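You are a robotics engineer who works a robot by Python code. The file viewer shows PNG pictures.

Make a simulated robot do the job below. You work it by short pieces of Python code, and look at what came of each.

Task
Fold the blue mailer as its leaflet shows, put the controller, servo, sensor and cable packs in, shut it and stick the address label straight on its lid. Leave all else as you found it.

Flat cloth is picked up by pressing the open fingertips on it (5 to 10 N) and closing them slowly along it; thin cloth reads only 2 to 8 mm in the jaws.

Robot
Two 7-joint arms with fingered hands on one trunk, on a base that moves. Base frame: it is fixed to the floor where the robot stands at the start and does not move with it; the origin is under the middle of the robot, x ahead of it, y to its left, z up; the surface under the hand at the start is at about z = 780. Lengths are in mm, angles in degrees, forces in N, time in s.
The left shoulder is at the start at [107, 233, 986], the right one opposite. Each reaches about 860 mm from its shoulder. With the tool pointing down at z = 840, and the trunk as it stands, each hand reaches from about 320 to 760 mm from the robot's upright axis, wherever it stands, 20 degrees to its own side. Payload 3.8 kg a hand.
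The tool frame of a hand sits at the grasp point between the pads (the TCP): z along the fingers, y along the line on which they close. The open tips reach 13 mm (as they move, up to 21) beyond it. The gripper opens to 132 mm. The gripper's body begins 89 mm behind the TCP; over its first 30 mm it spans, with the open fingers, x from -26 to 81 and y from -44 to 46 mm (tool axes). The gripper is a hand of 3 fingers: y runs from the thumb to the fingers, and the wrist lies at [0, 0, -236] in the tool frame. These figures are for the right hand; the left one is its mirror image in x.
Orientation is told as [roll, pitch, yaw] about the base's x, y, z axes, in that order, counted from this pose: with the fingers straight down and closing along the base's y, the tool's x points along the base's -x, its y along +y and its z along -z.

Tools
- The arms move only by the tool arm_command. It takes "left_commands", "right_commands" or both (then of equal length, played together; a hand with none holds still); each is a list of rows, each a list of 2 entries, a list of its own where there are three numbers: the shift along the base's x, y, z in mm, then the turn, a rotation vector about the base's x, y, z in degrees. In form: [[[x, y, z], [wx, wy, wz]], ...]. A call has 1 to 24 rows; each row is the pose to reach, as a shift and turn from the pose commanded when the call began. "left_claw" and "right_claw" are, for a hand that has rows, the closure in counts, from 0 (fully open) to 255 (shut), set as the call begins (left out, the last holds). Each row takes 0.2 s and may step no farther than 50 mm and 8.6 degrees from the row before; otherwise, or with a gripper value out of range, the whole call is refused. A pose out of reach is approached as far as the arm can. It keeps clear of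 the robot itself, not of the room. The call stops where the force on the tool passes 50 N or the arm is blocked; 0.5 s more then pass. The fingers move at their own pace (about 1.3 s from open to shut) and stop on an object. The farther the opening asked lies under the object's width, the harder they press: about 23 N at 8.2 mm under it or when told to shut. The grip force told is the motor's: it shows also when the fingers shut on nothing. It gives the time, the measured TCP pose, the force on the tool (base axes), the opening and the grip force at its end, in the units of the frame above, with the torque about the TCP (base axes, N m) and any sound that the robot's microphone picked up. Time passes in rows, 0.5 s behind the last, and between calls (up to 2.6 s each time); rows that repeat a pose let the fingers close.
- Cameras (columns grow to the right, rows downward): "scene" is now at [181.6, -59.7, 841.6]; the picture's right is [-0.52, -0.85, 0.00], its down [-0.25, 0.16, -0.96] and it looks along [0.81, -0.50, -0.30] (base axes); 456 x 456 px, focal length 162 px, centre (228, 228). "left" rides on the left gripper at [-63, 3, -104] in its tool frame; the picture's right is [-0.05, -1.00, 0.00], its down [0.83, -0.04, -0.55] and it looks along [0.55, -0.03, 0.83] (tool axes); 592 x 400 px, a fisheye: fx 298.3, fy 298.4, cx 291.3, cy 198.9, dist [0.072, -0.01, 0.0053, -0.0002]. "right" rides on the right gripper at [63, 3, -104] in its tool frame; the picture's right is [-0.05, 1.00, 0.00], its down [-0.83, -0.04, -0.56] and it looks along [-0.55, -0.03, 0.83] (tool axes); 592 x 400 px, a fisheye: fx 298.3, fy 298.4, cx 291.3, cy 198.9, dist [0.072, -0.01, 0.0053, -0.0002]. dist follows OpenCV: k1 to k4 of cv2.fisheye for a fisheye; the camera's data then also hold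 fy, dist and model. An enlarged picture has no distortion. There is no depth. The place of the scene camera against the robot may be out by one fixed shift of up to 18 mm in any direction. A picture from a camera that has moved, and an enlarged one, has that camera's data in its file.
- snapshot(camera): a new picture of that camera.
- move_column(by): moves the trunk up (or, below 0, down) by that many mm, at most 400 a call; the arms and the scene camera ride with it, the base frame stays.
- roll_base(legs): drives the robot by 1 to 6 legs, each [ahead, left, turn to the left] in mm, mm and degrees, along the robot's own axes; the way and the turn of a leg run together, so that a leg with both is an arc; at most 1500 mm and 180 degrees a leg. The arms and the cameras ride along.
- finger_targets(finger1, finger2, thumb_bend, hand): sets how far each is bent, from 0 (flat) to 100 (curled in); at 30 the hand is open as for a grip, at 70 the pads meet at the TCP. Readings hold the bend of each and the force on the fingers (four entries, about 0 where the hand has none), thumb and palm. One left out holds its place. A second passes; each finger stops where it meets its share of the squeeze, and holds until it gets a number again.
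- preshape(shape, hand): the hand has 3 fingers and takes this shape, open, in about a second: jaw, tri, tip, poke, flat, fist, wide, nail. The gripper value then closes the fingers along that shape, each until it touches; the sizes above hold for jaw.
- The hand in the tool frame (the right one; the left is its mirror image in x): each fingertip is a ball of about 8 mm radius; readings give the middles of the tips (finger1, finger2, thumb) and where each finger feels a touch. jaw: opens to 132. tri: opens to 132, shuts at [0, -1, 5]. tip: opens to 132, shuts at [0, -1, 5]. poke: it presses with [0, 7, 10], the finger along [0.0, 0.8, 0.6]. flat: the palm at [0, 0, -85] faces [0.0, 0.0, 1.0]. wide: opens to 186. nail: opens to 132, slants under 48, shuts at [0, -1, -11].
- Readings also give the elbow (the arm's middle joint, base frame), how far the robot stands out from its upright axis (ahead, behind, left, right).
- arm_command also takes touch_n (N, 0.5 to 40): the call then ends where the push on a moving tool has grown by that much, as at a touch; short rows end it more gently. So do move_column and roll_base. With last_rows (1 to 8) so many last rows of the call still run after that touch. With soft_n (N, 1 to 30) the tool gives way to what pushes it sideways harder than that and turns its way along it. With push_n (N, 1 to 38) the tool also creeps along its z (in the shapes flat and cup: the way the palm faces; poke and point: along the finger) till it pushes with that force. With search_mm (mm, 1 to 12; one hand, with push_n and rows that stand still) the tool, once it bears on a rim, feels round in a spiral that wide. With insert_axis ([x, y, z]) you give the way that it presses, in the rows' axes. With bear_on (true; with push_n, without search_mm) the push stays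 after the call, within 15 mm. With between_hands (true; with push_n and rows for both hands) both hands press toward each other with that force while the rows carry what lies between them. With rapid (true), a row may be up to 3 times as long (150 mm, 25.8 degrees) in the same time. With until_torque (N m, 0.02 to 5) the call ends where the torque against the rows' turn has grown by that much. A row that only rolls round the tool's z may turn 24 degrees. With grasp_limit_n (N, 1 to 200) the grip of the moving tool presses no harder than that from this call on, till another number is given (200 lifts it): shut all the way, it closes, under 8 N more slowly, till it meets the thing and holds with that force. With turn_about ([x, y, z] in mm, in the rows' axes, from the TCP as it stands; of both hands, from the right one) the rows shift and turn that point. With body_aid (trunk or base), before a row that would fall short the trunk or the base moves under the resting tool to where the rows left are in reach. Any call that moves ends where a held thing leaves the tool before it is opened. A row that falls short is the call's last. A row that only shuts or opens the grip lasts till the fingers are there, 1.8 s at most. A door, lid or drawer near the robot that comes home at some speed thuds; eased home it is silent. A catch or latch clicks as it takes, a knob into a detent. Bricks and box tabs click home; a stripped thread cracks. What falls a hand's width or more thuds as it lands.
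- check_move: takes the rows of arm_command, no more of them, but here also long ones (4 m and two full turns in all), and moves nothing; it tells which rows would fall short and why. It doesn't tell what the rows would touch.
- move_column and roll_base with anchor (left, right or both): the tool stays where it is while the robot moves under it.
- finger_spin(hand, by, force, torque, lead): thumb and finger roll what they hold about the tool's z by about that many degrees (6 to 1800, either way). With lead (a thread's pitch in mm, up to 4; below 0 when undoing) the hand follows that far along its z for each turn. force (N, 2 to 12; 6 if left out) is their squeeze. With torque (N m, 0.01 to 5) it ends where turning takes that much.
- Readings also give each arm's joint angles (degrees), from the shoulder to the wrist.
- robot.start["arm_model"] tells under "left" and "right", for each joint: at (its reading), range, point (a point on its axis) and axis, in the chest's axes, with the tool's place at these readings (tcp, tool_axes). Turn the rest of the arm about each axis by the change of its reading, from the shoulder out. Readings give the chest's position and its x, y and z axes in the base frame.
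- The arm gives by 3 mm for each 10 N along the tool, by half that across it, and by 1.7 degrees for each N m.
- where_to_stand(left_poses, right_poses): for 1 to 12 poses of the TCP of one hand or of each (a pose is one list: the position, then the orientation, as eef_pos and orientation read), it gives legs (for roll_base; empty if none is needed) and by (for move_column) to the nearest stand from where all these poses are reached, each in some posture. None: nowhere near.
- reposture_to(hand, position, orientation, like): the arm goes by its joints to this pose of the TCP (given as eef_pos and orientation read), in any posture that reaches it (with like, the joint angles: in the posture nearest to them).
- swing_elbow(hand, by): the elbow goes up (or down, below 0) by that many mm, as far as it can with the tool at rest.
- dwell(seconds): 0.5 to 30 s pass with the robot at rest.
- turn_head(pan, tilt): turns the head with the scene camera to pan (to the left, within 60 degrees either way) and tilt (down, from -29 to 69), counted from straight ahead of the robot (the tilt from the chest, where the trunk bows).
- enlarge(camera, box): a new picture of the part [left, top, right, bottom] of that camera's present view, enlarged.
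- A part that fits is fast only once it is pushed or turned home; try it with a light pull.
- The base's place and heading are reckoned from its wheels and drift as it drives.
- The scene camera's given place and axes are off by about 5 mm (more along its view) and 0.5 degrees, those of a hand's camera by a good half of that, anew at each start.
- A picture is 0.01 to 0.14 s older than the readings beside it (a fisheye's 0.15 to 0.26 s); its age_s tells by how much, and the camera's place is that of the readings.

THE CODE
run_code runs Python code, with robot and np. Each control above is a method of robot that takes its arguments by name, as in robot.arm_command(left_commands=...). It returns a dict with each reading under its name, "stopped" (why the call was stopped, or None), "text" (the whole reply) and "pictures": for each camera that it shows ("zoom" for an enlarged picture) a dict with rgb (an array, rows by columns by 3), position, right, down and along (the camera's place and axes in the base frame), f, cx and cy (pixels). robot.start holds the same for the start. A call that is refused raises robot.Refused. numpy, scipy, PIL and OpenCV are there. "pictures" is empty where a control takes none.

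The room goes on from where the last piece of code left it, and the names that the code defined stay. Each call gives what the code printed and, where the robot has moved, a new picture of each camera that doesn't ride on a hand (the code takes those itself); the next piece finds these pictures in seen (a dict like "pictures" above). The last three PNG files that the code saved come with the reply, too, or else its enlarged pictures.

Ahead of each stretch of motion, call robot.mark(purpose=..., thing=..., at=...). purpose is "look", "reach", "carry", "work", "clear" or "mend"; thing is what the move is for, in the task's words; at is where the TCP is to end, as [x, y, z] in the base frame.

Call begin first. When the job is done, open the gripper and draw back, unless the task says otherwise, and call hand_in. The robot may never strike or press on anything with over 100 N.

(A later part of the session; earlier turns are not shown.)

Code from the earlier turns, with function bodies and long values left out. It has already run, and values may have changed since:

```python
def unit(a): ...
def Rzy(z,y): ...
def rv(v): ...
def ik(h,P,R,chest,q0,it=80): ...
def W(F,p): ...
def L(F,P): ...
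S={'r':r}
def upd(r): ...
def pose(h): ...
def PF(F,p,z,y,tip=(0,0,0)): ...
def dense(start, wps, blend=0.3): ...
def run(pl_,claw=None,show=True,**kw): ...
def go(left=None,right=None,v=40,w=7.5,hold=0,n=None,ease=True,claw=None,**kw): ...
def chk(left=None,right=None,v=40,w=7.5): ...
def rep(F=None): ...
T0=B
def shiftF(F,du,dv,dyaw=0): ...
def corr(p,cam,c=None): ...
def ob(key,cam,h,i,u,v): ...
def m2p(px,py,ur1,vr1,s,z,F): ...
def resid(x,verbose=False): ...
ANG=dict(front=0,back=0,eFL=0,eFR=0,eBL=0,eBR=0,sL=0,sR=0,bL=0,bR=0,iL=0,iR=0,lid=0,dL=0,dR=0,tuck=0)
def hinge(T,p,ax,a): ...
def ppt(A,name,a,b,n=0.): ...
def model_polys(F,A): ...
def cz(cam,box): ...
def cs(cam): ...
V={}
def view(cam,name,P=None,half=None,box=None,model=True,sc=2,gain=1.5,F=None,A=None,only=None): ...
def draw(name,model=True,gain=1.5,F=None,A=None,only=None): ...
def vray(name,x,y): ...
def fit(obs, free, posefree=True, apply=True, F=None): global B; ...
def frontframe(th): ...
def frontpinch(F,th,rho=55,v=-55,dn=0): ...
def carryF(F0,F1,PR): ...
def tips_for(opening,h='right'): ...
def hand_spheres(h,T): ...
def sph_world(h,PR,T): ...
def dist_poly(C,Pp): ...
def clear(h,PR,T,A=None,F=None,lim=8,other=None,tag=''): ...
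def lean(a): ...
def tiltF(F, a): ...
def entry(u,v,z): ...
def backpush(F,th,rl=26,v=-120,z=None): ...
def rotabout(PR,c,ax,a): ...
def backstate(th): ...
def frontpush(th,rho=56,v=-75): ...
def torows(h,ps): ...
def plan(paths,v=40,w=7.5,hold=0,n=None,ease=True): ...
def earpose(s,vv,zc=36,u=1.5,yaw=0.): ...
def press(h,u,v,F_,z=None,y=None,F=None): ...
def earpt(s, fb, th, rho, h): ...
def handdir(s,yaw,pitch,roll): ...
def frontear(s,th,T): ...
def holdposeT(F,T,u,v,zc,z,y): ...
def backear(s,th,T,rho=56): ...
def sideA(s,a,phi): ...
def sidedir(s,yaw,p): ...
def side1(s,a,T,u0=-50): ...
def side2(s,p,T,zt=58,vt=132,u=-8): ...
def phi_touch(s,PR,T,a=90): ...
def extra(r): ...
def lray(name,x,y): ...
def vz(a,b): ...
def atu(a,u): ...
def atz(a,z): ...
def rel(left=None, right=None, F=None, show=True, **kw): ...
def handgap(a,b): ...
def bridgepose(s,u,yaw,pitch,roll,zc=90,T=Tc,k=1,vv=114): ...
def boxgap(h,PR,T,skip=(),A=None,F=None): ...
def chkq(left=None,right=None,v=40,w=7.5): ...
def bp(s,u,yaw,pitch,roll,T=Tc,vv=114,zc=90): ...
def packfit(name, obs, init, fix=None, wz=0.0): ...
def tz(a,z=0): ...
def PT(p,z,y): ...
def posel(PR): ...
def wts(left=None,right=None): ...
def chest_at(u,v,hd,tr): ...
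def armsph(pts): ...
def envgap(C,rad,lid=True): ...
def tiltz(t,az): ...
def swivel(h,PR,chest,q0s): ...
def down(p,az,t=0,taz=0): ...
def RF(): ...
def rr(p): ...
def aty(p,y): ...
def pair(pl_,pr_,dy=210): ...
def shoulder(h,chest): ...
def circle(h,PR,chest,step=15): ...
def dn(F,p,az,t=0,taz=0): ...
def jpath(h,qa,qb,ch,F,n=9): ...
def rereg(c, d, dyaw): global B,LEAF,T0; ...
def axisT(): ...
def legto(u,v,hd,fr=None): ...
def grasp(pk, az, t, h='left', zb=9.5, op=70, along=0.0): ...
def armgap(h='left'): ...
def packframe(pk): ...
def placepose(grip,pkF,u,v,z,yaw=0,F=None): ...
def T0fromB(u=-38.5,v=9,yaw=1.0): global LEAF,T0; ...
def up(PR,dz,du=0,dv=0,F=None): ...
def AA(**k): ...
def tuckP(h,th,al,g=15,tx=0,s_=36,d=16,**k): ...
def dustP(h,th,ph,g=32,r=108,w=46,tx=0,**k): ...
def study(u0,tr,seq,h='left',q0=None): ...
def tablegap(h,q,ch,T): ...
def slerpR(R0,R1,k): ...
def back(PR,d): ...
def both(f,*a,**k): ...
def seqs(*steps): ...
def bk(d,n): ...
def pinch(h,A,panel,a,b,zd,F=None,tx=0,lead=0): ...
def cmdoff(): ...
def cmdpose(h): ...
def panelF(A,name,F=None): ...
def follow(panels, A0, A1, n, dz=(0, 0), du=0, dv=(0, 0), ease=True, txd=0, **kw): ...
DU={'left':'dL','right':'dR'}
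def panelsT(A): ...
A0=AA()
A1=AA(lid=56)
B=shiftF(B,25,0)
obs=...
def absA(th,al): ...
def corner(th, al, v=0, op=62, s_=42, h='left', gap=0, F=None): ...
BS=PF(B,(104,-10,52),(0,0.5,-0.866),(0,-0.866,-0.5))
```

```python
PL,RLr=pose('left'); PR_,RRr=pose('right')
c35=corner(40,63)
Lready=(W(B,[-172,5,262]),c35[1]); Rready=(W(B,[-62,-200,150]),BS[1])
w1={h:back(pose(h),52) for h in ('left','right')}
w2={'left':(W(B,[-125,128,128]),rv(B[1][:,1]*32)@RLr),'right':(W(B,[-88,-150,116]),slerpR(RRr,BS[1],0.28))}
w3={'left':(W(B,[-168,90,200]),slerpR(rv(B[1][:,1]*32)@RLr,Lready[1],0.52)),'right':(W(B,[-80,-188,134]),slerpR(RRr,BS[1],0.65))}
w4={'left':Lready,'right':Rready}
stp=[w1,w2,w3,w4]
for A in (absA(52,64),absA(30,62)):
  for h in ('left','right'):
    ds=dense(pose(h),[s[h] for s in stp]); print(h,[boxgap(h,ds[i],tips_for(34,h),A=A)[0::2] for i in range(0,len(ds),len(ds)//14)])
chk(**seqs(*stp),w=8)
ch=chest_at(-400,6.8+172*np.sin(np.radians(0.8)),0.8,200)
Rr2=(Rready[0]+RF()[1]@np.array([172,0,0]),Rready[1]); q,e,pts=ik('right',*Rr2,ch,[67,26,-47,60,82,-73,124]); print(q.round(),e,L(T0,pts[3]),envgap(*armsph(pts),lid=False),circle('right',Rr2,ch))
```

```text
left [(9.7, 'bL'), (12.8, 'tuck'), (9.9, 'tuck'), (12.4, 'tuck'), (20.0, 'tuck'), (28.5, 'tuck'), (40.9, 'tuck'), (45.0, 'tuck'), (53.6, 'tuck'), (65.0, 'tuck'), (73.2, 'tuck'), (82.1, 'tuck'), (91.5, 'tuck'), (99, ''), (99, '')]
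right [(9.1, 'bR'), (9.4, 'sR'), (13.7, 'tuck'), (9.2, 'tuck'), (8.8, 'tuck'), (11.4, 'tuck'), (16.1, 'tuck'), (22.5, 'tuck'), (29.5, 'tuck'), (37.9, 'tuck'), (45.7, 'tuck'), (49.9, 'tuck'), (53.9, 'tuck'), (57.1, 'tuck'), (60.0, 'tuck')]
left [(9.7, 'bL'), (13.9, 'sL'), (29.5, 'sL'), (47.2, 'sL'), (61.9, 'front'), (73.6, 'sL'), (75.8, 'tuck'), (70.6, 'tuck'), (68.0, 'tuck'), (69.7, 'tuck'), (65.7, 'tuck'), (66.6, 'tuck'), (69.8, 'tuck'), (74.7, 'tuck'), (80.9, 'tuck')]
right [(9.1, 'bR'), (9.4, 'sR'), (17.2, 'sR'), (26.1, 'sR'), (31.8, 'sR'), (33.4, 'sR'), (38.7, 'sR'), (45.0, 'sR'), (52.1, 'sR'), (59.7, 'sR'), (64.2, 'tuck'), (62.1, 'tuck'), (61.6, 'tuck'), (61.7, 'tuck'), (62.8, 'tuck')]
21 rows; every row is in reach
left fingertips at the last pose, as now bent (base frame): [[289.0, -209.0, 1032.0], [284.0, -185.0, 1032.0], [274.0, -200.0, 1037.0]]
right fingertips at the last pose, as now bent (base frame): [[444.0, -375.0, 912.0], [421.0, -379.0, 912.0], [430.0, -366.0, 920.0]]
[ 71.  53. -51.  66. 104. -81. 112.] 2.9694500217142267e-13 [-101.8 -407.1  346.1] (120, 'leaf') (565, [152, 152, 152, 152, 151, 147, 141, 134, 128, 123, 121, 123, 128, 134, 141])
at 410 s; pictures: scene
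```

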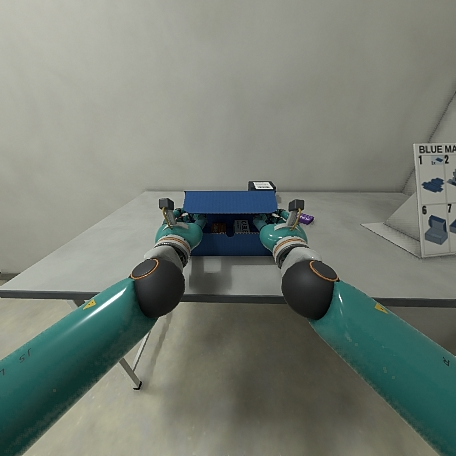

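```python
robot.mark(purpose='clear',thing='lid dust flaps',at=w3['left'][0].round().tolist())
r=rel(left=[([0,0,0],[0,0,0])]*2,right=[([0,0,0],[0,0,0])]*2,left_claw=195,right_claw=213)
p=view('scene','s2',P=[0,0,100],half=62,model=True,gain=1.7,only=['lid','tuck','front'])
p=view('left','l0',model=False,gain=1.3)
```

```text
t 411.1 stopped: None
 left tcp [-37.6 103.4 108.1] z [1.0, 0.01, -0.02] y [-0.01, 1.0, -0.09] F [-1.1 -1.   0.3] open 29.4 ff [0.0, 0.0, 0.0, 0.0, 0.0, 0.0]
      tips [[-30.6, 128.4, 116.9], [-31.8, 126.0, 93.7], [-32.6, 78.2, 110.1]] q [23, 10, -32, 90, -62, -41, 172]
 right tcp [ -40.8 -104.8  105.5] z [1.0, -0.02, -0.02] y [-0.02, -1.0, -0.09] F [ 0.3 -0.3  0.8] open 30.6 ff [0.0, 0.0, 0.1, 0.0, 0.1, 0.1]
      tips [[-35.8, -128.7, 114.9], [-36.8, -126.3, 90.1], [-36.3, -81.3, 107.2]] q [21, 10, -30, 91, -62, -37, 170]
["left joints allow a turn about the tool's z of: [360.0, -10.0]", "right joints allow a turn about the tool's z of: [10.0, -360.0]"]
at 411 s; pictures: scene, s2.png, l0.png
```

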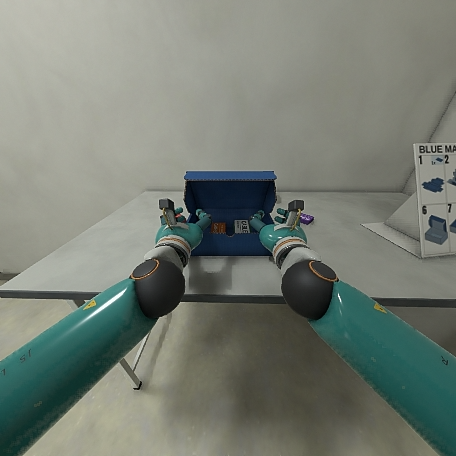

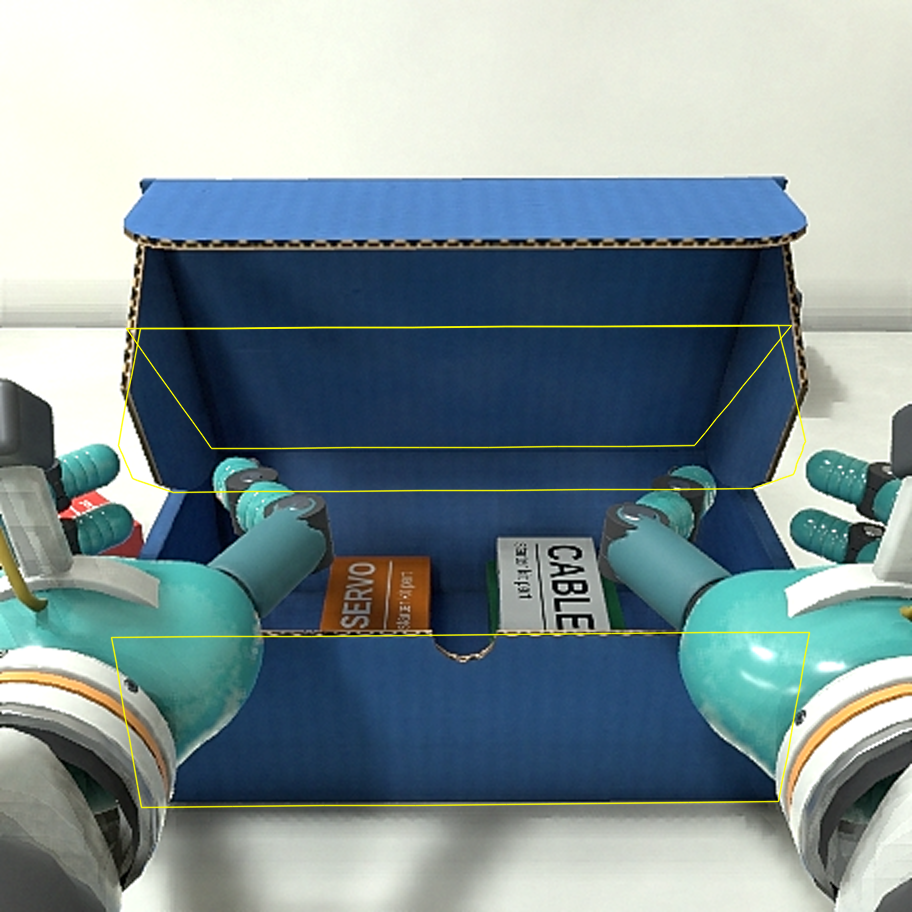

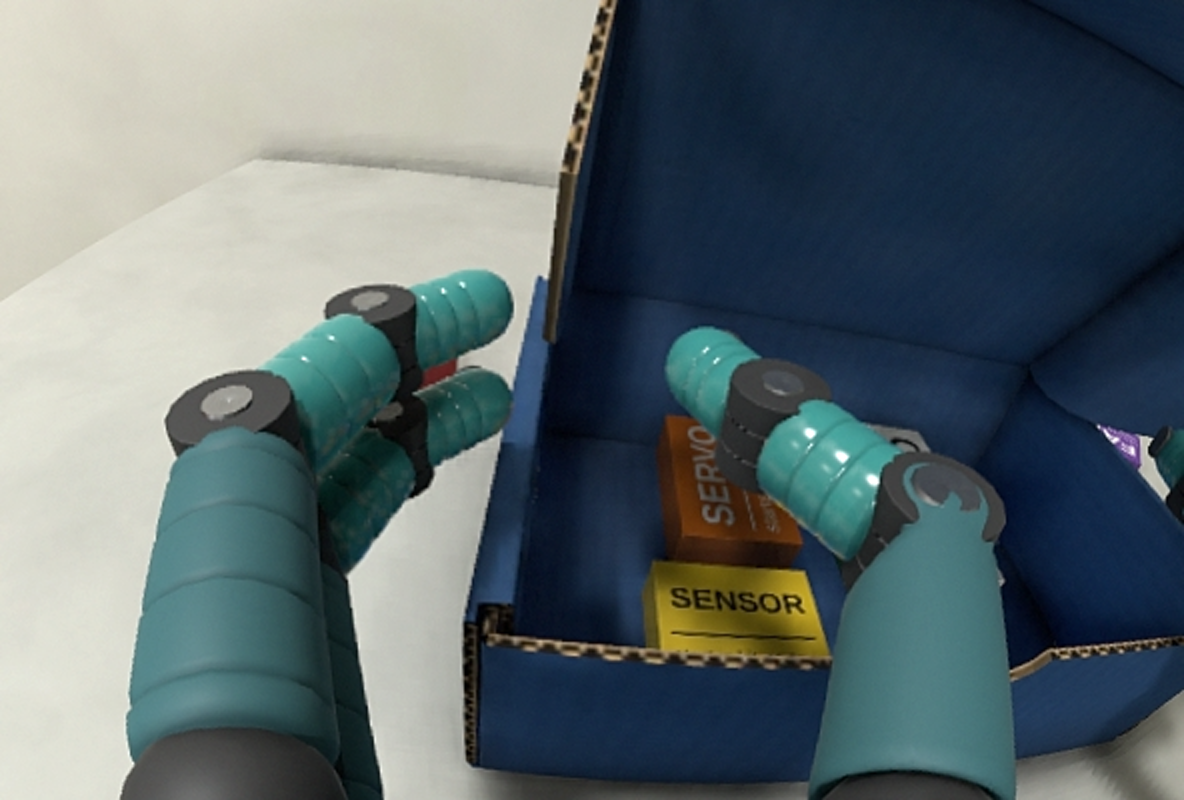

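```python
obs=[('s2',143,182,'lid',302.5,109.5),('s2',786,180,'lid',302.5,-109.5),('s2',175,247,'tuck',371.5,86),('s2',757,245,'tuck',371.5,-86),('s2',123,388,'dL',273,175),('s2',807,386,'dR',273,-175),('l0',567,172,'dL',273,175),('l0',551,340,'dL',218,175)]
fit(obs,['lid','tuck','dL','dR'],posefree=False)
p=view('left','l1',box=[240,110,320,190],model=False,gain=2.2)
p=view('right','r1',box=[270,110,350,190],model=False,gain=2.5)
p=view('scene','s3',box=[180,200,210,230],model=False,gain=2.0)
```

```text
shift [0. 0. 0.] {'lid': np.float64(34.1), 'tuck': np.float64(62.9), 'dL': np.float64(85.7), 'dR': np.float64(82.3)} res [2.1 3.9 1.3 1.6 1.2 0.1 1.3 1.7]
box in table frame [61.9 11.3] 1.4
at 411 s; pictures: l1.png, r1.png, s3.png
```

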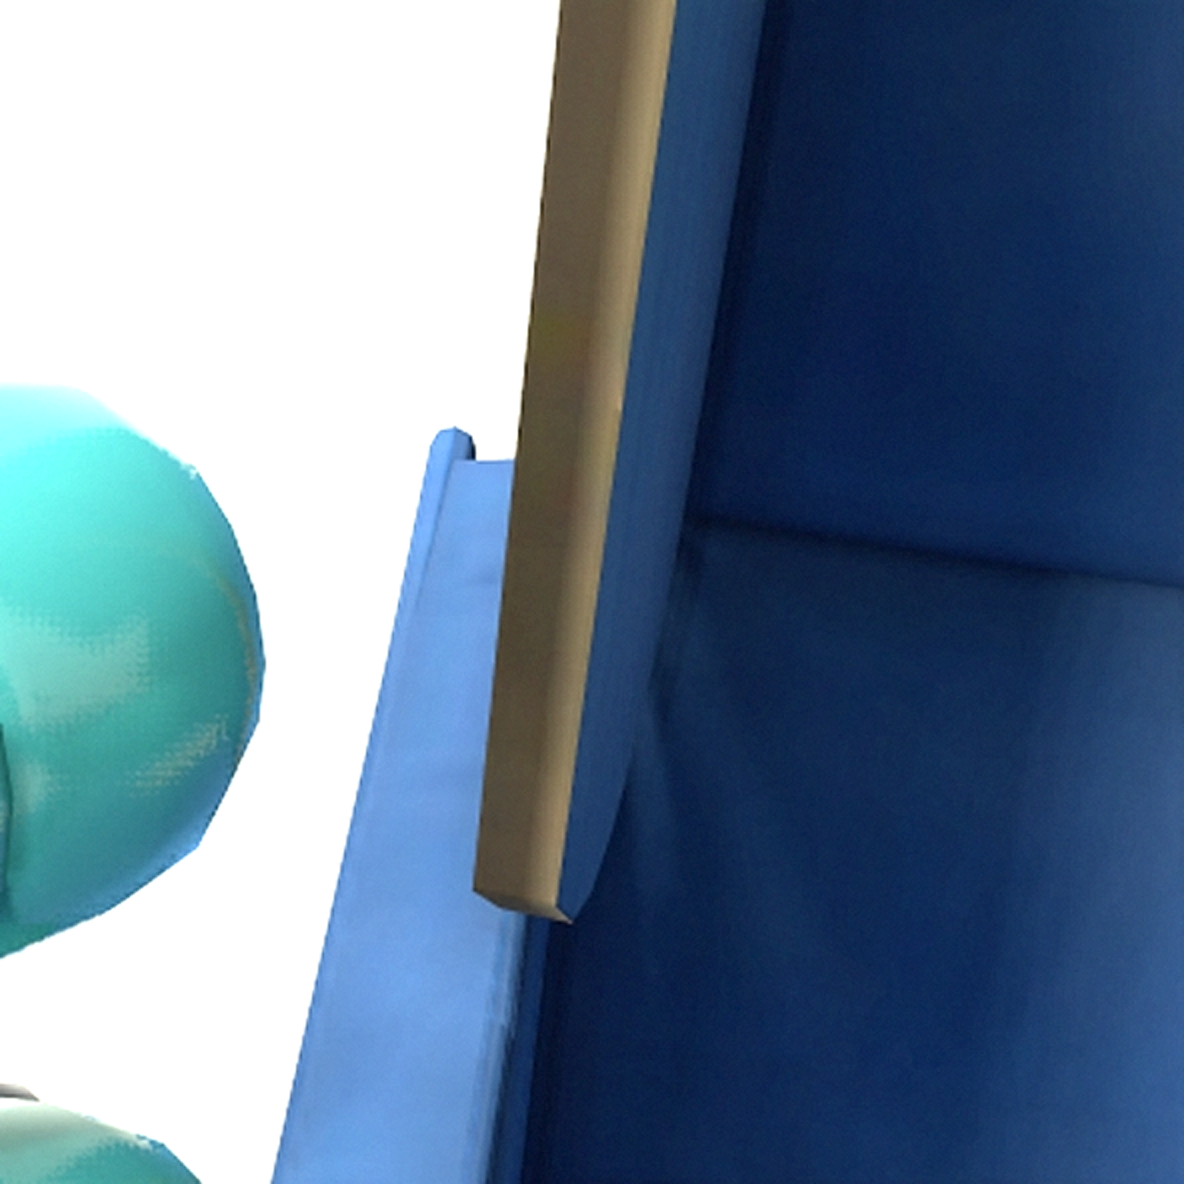

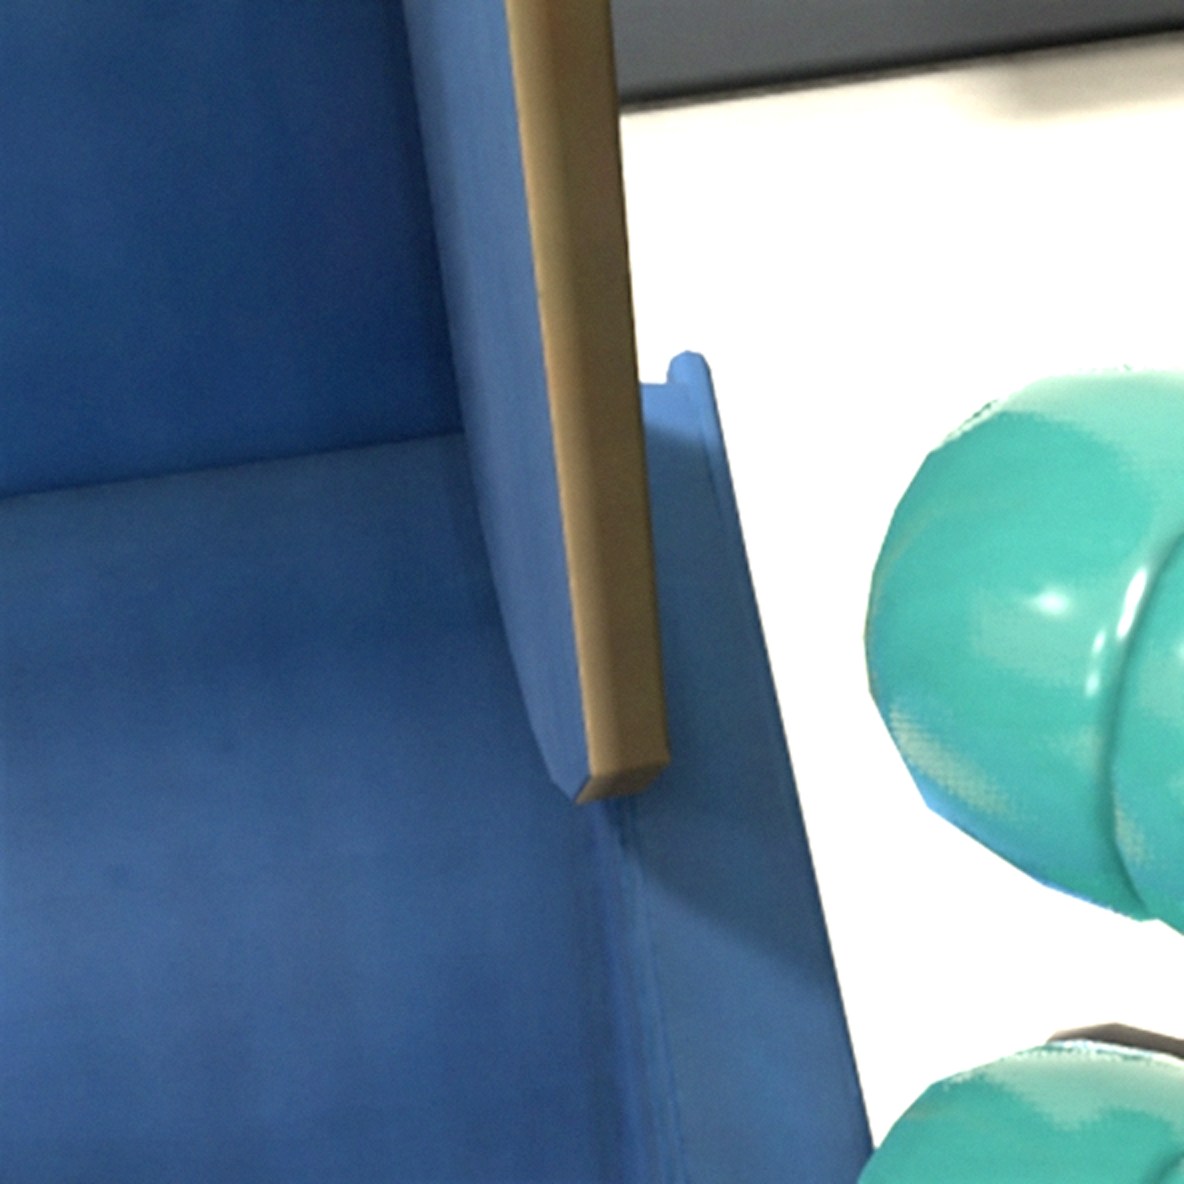

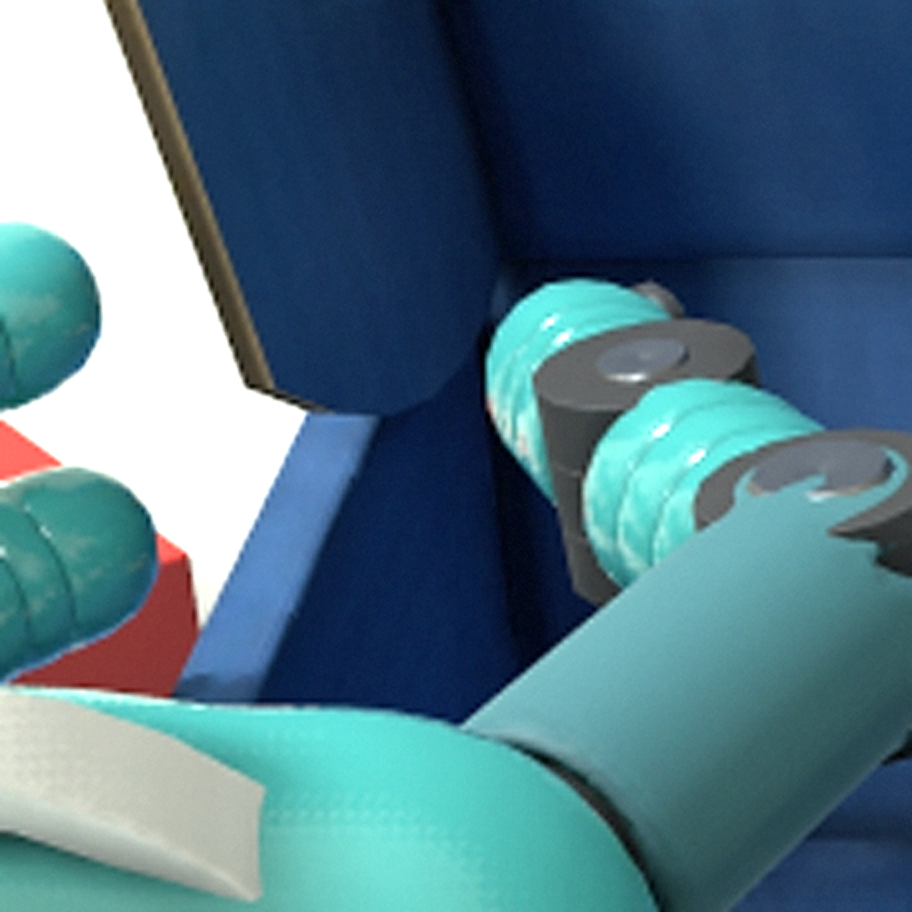

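```python
w1={h:back(pose(h),35) for h in ('left','right')}
stp=[w1,w2,w3,w4]
r=go(**seqs(*stp),v=42,w=8,claw={'left':133,'right':213})
if not r['stopped']:
    robot.mark(purpose='reach',thing='mailer lid',at=corner(32,63)[0].round().tolist())
    r=upd(robot.roll_base(legs=[[170,4,0.4]])); rep(); print(axisT())
p=view('scene','s2',P=[0,0,100],half=95,model=True,gain=1.7,only=['lid','tuck','front','d','b'])
p=view('left','l0',model=True,gain=1.3,only=['lid','tuck','front','d','b'])
p=view('right','r0',model=True,gain=1.3,only=['lid','tuck','front','d','b'])
```

```text
t 415.9 stopped: None
 left tcp [-173.7    4.9  262.3] z [-0.28, 0.01, -0.96] y [0.96, -0.0, -0.28] F [-0.4  0.2 -0.3] open 62.9 ff [0.0, 0.1, 0.1, 0.0, 0.0, 0.0]
      tips [[-138.8, -6.8, 244.8], [-136.4, 16.5, 245.6], [-214.5, 5.1, 269.7]] q [92, 20, -52, 62, 92, -115, 63]
 right tcp [ -62.3 -200.2  149.8] z [-0.0, 0.5, -0.87] y [0.01, -0.87, -0.5] F [-0.6  0.1 -0.7] open 30.6 ff [0.0, 0.0, 0.0, 0.0, 0.0, 0.1]
      tips [[-50.4, -217.3, 133.9], [-75.3, -217.7, 134.3], [-63.0, -177.7, 158.2]] q [60, 36, -18, 61, 74, -99, 109]
t 418.0 stopped: None
 left tcp [ -8.4  10.8 261.5] z [-0.28, 0.01, -0.96] y [0.96, 0.0, -0.28] F [-0.5  0.4 -0.5] open 62.9 ff [0.0, 0.1, 0.1, 0.1, 0.0, 0.1]
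      tips [[26.5, -0.7, 244.0], [28.8, 22.6, 244.7], [-49.2, 10.9, 269.0]] q [92, 20, -52, 62, 92, -115, 63]
 right tcp [ 104.2 -193.7  150. ] z [-0.0, 0.5, -0.87] y [0.02, -0.87, -0.5] F [-0.3  0.8  0. ] open 30.6 ff [0.0, 0.0, 0.0, 0.0, 0.0, 0.1]
      tips [[116.3, -210.7, 134.1], [91.4, -211.2, 134.4], [103.4, -171.3, 158.4]] q [60, 36, -18, 61, 74, -99, 109]
[-406.1   15.2    1.1]
at 418 s; pictures: scene, s2.png, l0.png, r0.png
```

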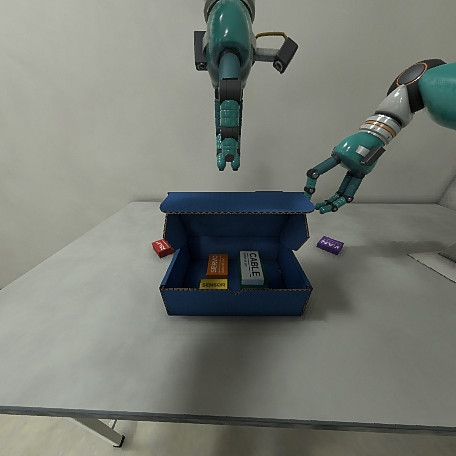

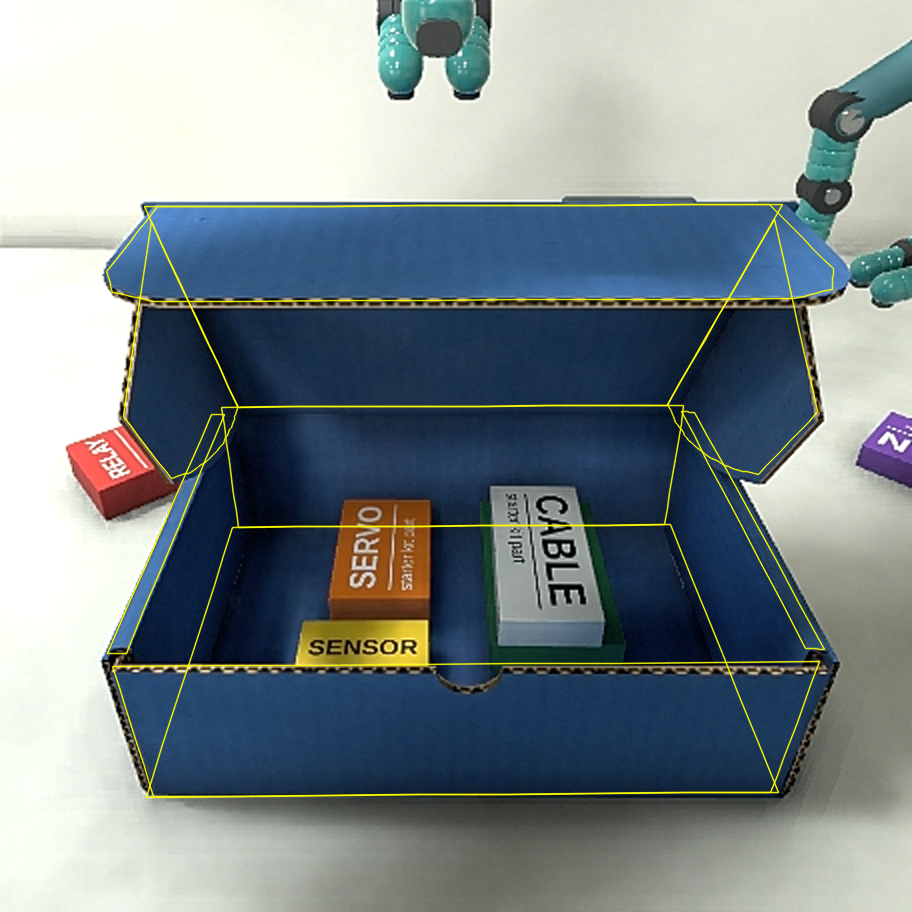

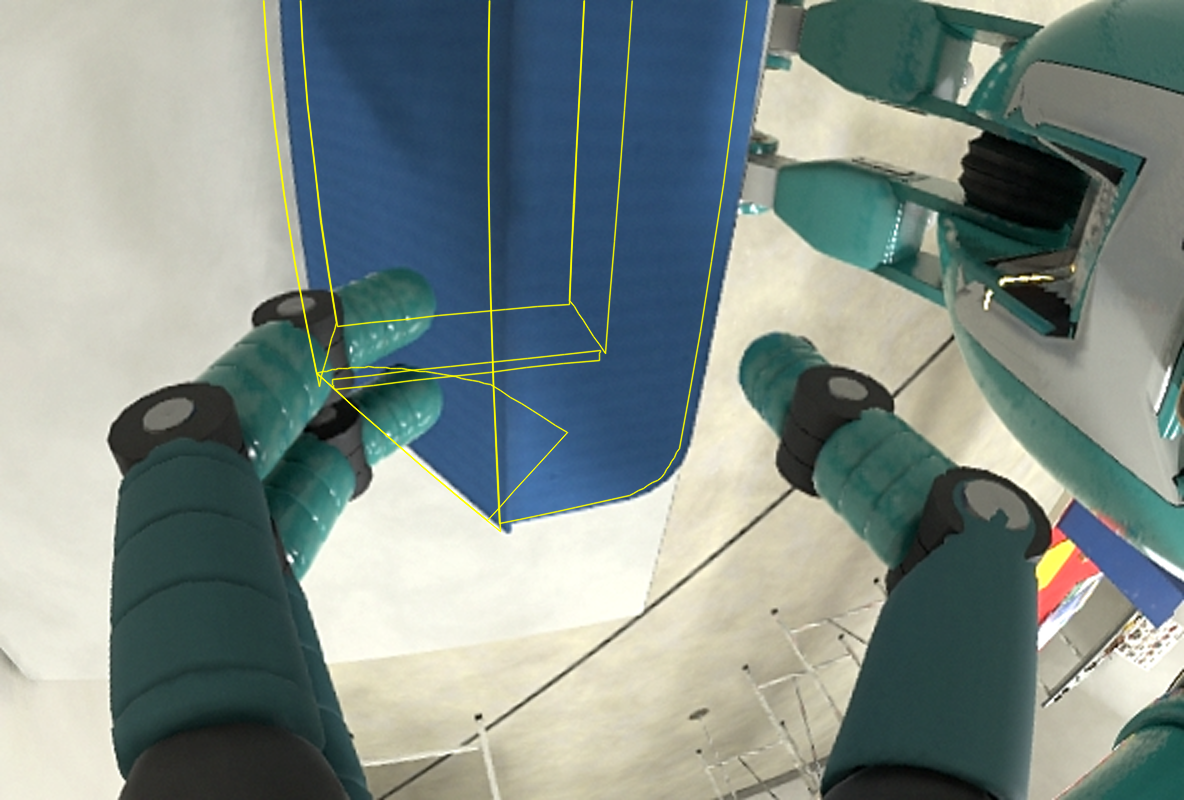

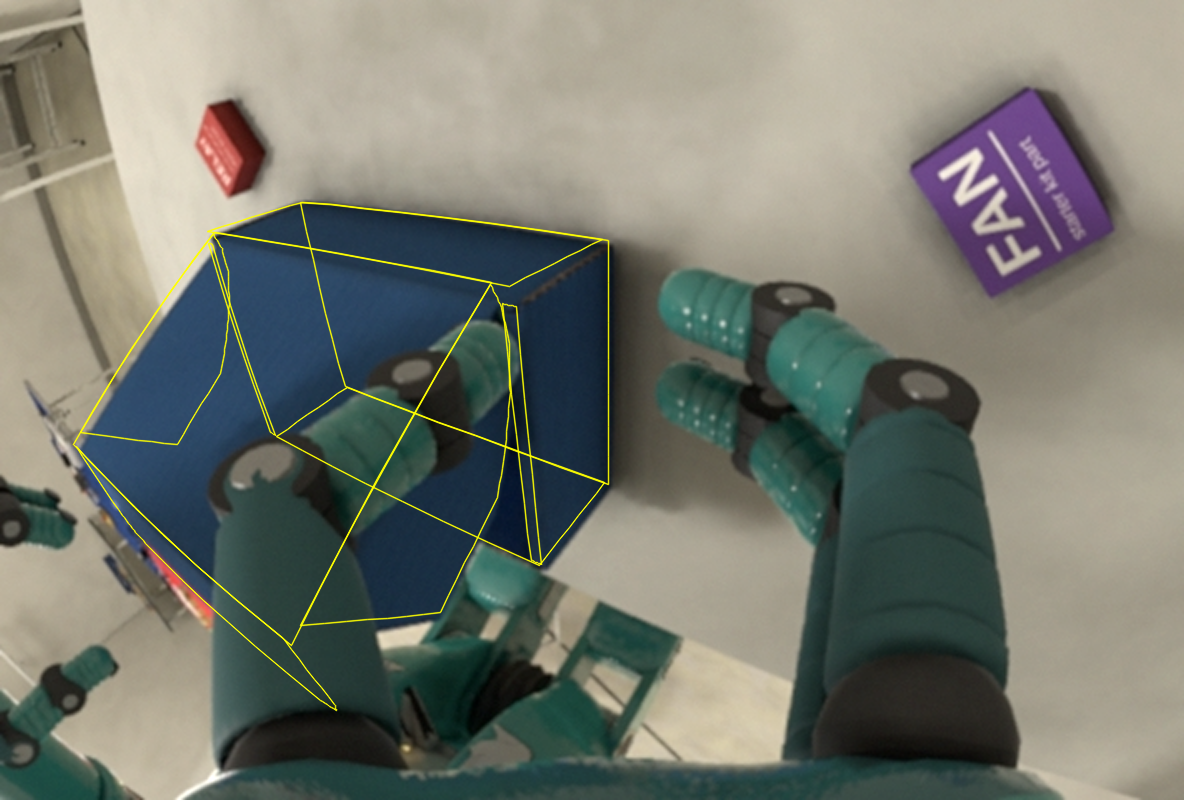

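```python
obs=[('s2',143,206,'lid',302.5,109.5),('s2',793,205,'lid',302.5,-109.5),('s2',152,304,'tuck',371.5,86),('s2',803,302,'tuck',371.5,-86),('s2',121,417,'dL',273,175),('s2',823,420,'dR',273,-175),('s2',169,481,'dL',218,175),('s2',765,483,'dR',218,-175),
('s2',114,670,'front',-151.5,118),('s2',828,669,'front',-151.5,-118),('s2',153,797,'front',-77,118),('s2',780,796,'front',-77,-118),('l0',508,531,'lid',302.5,109.5),('r0',609,243,'base',78.5,-122.5,-1.5),('r0',609,486,'base',-78.5,-122.5,-1.5),('r0',302,204,'base',78.5,121,-1.5)]
fit(obs,['lid','tuck','dL','dR','front','back'])
print(ppt(ANG,'front',-151.5,0),ppt(ANG,'back',152.5,0),'abs lid',ANG['lid']+ANG['back']-90)
th=ANG['lid']+ANG['back']-90
zb=unit([-0.07,0.5,-0.866]); BS=PF(B,(106,-2,50),zb,(0,-0.866,-0.5))
Tr=np.array(S['r']['right_fingertips']); nm,C,rad=sph_world('right',BS,Tr); c=L(B,C); d=dist_poly(C,model_polys(B,ANG)['back'])-rad-1.5
print([(n,round(x,1),cc.round().tolist()) for n,x,cc in zip(nm,d,c) if x<9])
pathR=[(W(B,[122,-110,115]),BS[1]),(W(B,[120,-25,62]),BS[1]),up(BS,0,5,F=B)]
ds=dense(pose('right'),pathR); print([boxgap('right',ds[i],Tr)[0::2] for i in range(0,len(ds),len(ds)//12)])
pathL=[corner(th+2,64,v=-5,gap=16),corner(th+2,64,v=-5,gap=3)]
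chk(left=pathL+[corner(45,72,v=-5),corner(54,103,v=-5),corner(72,101,v=-5)],right=pathR+[BS],w=8)
```

```text
shift [-2.1 -0.8 -0.2] {'lid': np.float64(30.8), 'tuck': np.float64(63.7), 'dL': np.float64(85.9), 'dR': np.float64(83.2), 'front': np.float64(89.0), 'back': np.float64(89.0)} res [0.3 0.9 0.2 0.3 0.6 1.3 0.8 1.1 0.7 1.  1.3 2.3 0.7 2.6 2.5 2. ]
box in table frame [59.8 10.5] 1.1
[-78.3   0.   76. ] [78.4  0.  77. ] abs lid 29.771345035188588
[('f2tip', np.float64(5.4), [92.0, -20.0, 35.0]), ('f2d', np.float64(6.0), [93.0, -30.0, 41.0]), ('f2J3', np.float64(5.1), [94.0, -41.0, 46.0]), ('f2m', np.float64(6.4), [95.0, -53.0, 55.0]), ('f2J2', np.float64(4.7), [96.0, -65.0, 64.0]), ('f2p', np.float64(5.9), [97.0, -67.0, 78.0])]
[(79.0, 'lid'), (68.0, 'dR'), (59.2, 'dR'), (49.7, 'sR'), (37.0, 'sR'), (28.9, 'sR'), (23.3, 'back'), (20.2, 'back'), (19.6, 'back'), (19.1, 'back'), (18.9, 'back'), (15.9, 'back'), (10.0, 'back')]
9 rows; every row is in reach
left fingertips at the last pose, as now bent (base frame): [[450.0, -186.0, 900.0], [446.0, -163.0, 901.0], [375.0, -189.0, 870.0]]
right fingertips at the last pose, as now bent (base frame): [[571.0, -164.0, 814.0], [548.0, -169.0, 815.0], [552.0, -127.0, 839.0]]
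at 418 s; pictures: scene
```

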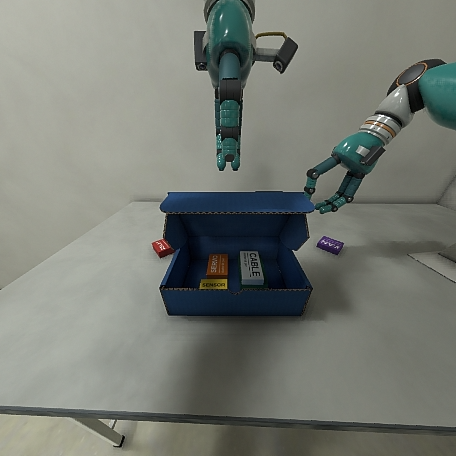

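```python
BS=PF(B,(103,4,50),zb,(0,-0.866,-0.5)); VP=-14
pathR=[(W(B,[122,-110,115]),BS[1]),(W(B,[118,-20,62]),BS[1]),up(BS,0,7,F=B),BS]
pathL=[corner(th+1,64,v=VP,gap=16),corner(th+1,64,v=VP,gap=3)]
print(handgap(('left',pathL[-1],tips_for(62,'left')),('right',BS,Tr)),handgap(('left',corner(54,103,v=VP),tips_for(62,'left')),('right',BS,Tr)))
r=go(left=pathL,right=pathR,v=26,w=6)
p=view('left','l0',model=True,gain=1.3,only=['lid','tuck','front'])
p=view('right','r0',model=True,gain=1.6,only=['back','lid'])
```

```text
(np.float64(33.4), 'cam', 'wrist') (np.float64(40.5), 'f1J3', 'block')
t 420.4 stopped: None
 left tcp [ -2.9 -14.4 211.1] z [-0.41, 0.0, -0.91] y [0.91, 0.01, -0.41] F [-1.4  0.8  0.2] open 62.9 ff [0.1, 0.1, 0.0, 0.0, 0.0, 0.0]
      tips [[29.5, -25.6, 189.2], [31.7, -2.3, 189.6], [-42.3, -14.6, 223.8]] q [95, 13, -65, 44, 101, -109, 53]
 right tcp [107.2   3.9  59.7] z [-0.06, 0.5, -0.86] y [0.01, -0.87, -0.5] F [-0.1 -0.5  0.2] open 30.6 ff [0.0, 0.1, 0.1, 0.0, 0.0, 0.0]
      tips [[118.8, -12.8, 43.2], [94.0, -13.9, 44.8], [106.4, 26.3, 68.2]] q [66, 13, -26, 45, 65, -84, 113]
at 420 s; pictures: scene, l0.png, r0.png
```

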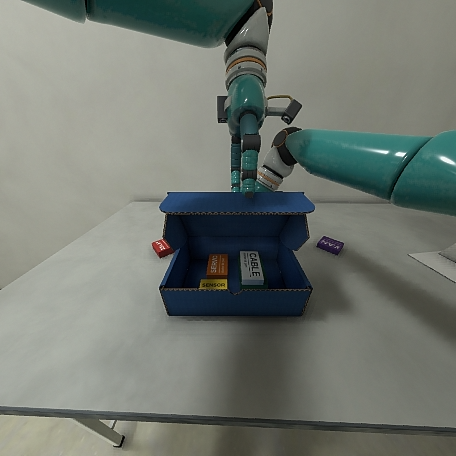

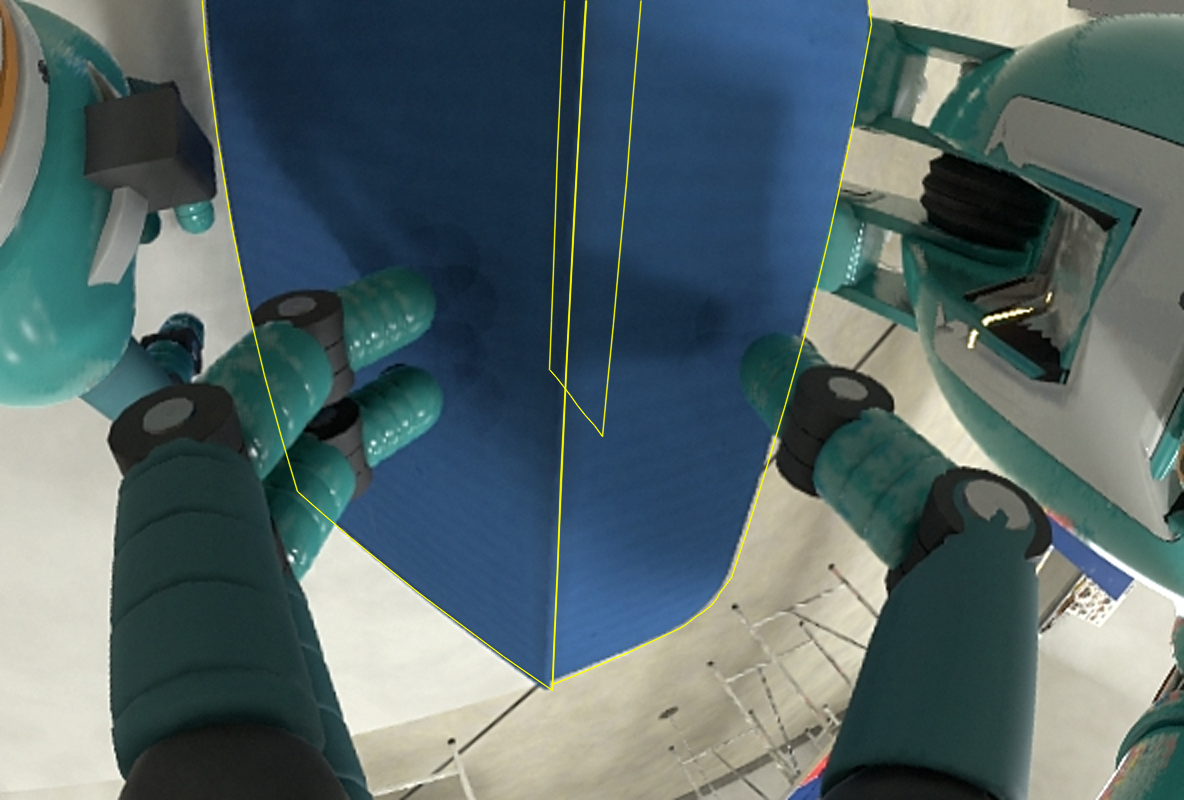

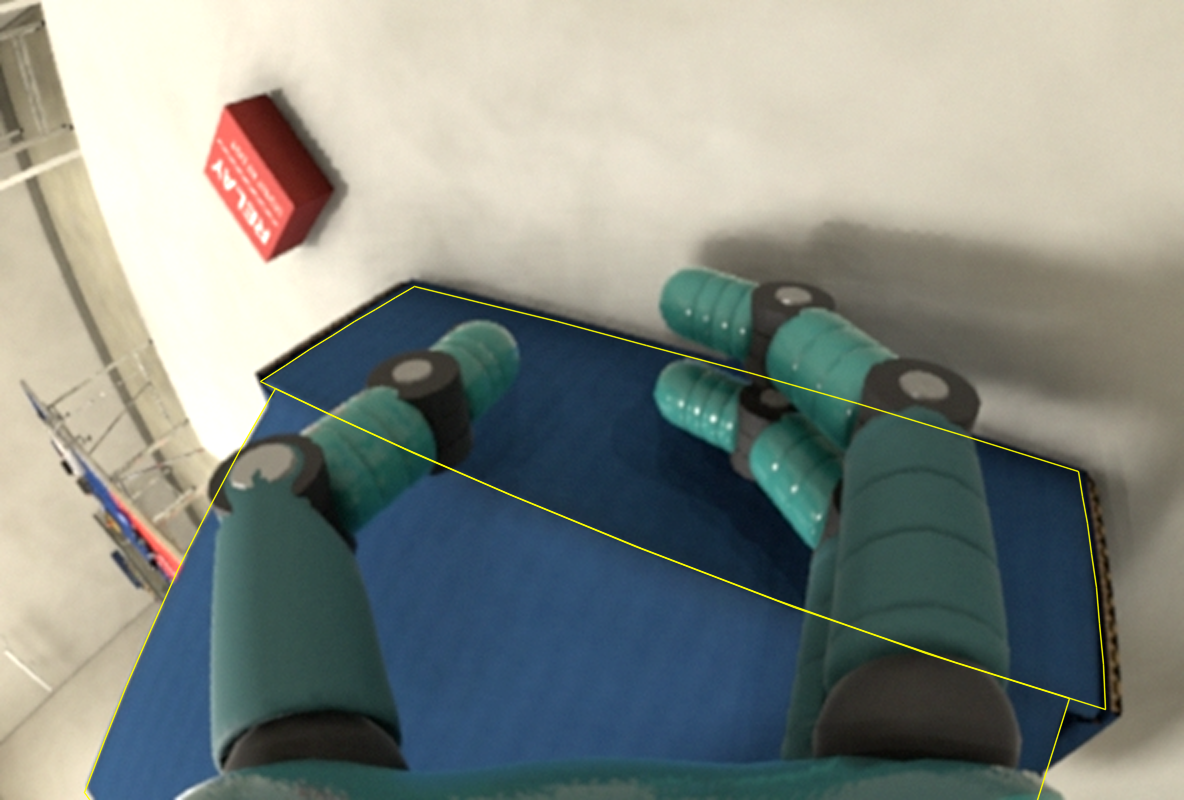

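```python
robot.mark(purpose='work',thing='mailer lid',at=corner(72,101,v=VP)[0].round().tolist())
BS2=PF(B,(101.5,4,51),zb,(0,-0.866,-0.5))
pl_=plan({'left':[corner(35,66,v=VP),corner(41,72,v=VP),corner(47,87,v=VP),corner(52,103,v=VP)]},v=12,w=4)
n=len(pl_['left']); P,R=pose('right'); pl_['right']=[(P+(BS2[0]-P)*min(1,(i+1)/3),R) for i in range(n)]
print(n); r=run(pl_); extra(r); ANG.update(absA(52,103))
p=view('scene','s2',P=[-20,0,90],half=95,model=True,gain=1.7,only=['lid','tuck','front','d'])
p=view('left','l0',model=True,gain=1.3,only=['lid','tuck','front'])
```

```text
10
t 422.9 stopped: None
 left tcp [-25.6 -14.3 143.2] z [0.06, 0.0, -1.0] y [1.0, -0.01, 0.06] F [-3.9  0.4  3.3] open 63.9 ff [0.1, 0.1, 0.0, 0.1, 4.1, 0.0]
      tips [[13.9, -26.6, 138.9], [15.0, -2.7, 140.6], [-66.5, -14.0, 136.2]] q [87, 26, -72, 89, 80, -89, 80]
 right tcp [98.8  4.9 51.6] z [-0.06, 0.5, -0.86] y [0.01, -0.87, -0.5] F [1.6 0.6 0.1] open 30.6 ff [0.1, 1.3, 0.1, 0.0, 0.1, 0.1]
      tips [[110.4, -11.7, 35.1], [85.6, -12.8, 36.7], [97.9, 27.4, 60.1]] q [64, 13, -26, 47, 65, -84, 114]
["left joints allow a turn about the tool's z of: [250.0, -90.0]", "right joints allow a turn about the tool's z of: [60.0, -280.0]"]
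at 423 s; pictures: scene, s2.png, l0.png
```

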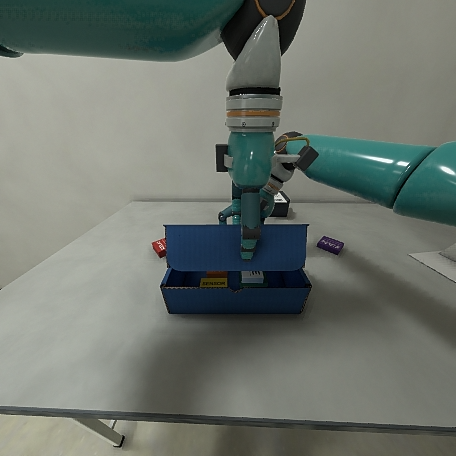

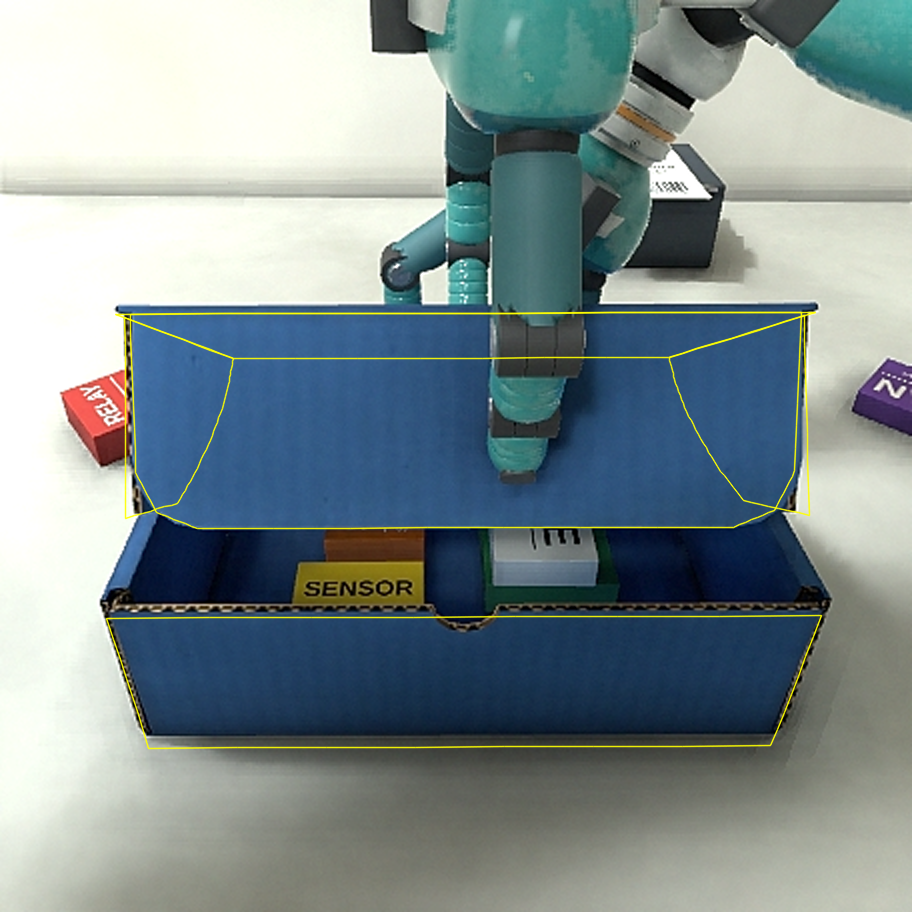

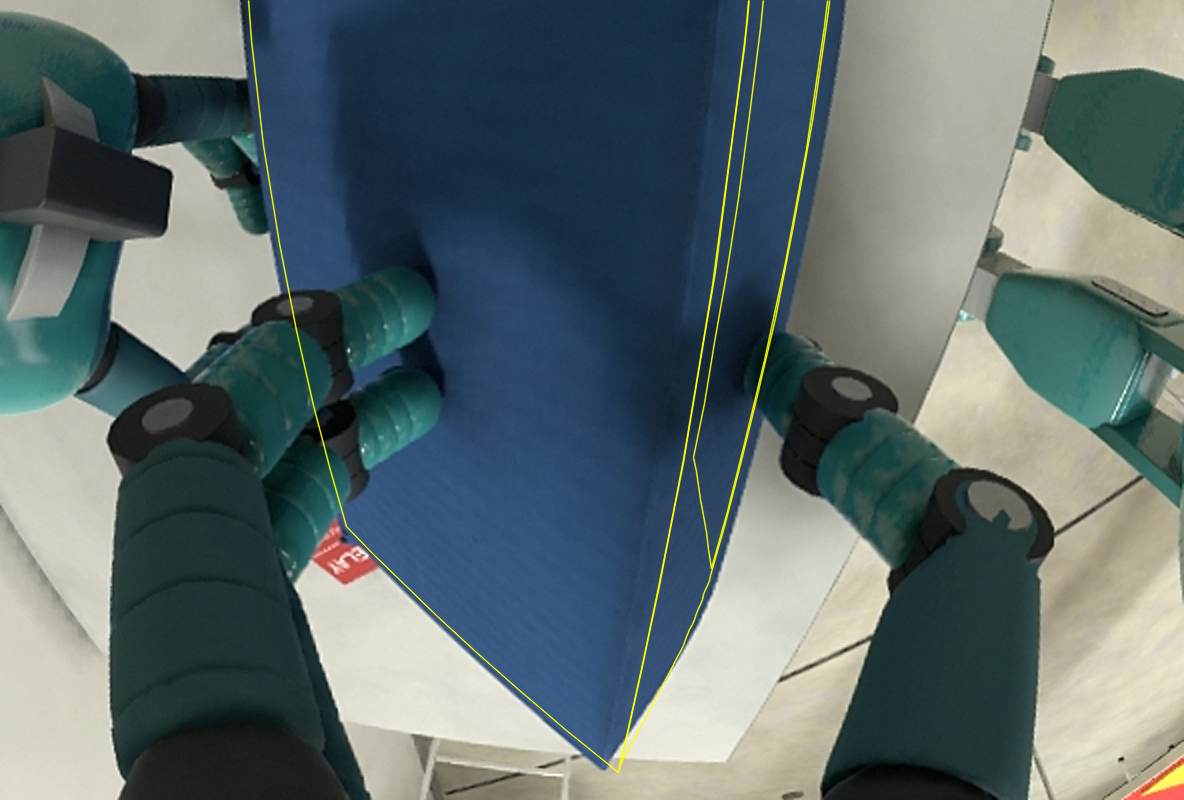

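```python
p=view('scene','s3',box=[155,255,225,325],model=False,gain=1.7)
p=view('scene','s4',box=[250,255,320,325],model=False,gain=1.7)
p=view('right','r0',model=True,gain=1.6,only=['back','lid'])
print(S['r']['chest position'],S['r']['trunk travel left (down, up)'],L(B,V['s2'][0]['position']))
```

```text
[-25.9, -253.0, 1185.4] [-484.0, -3.0] [-252.6   12.3  289. ]
at 423 s; pictures: s3.png, s4.png, r0.png
```

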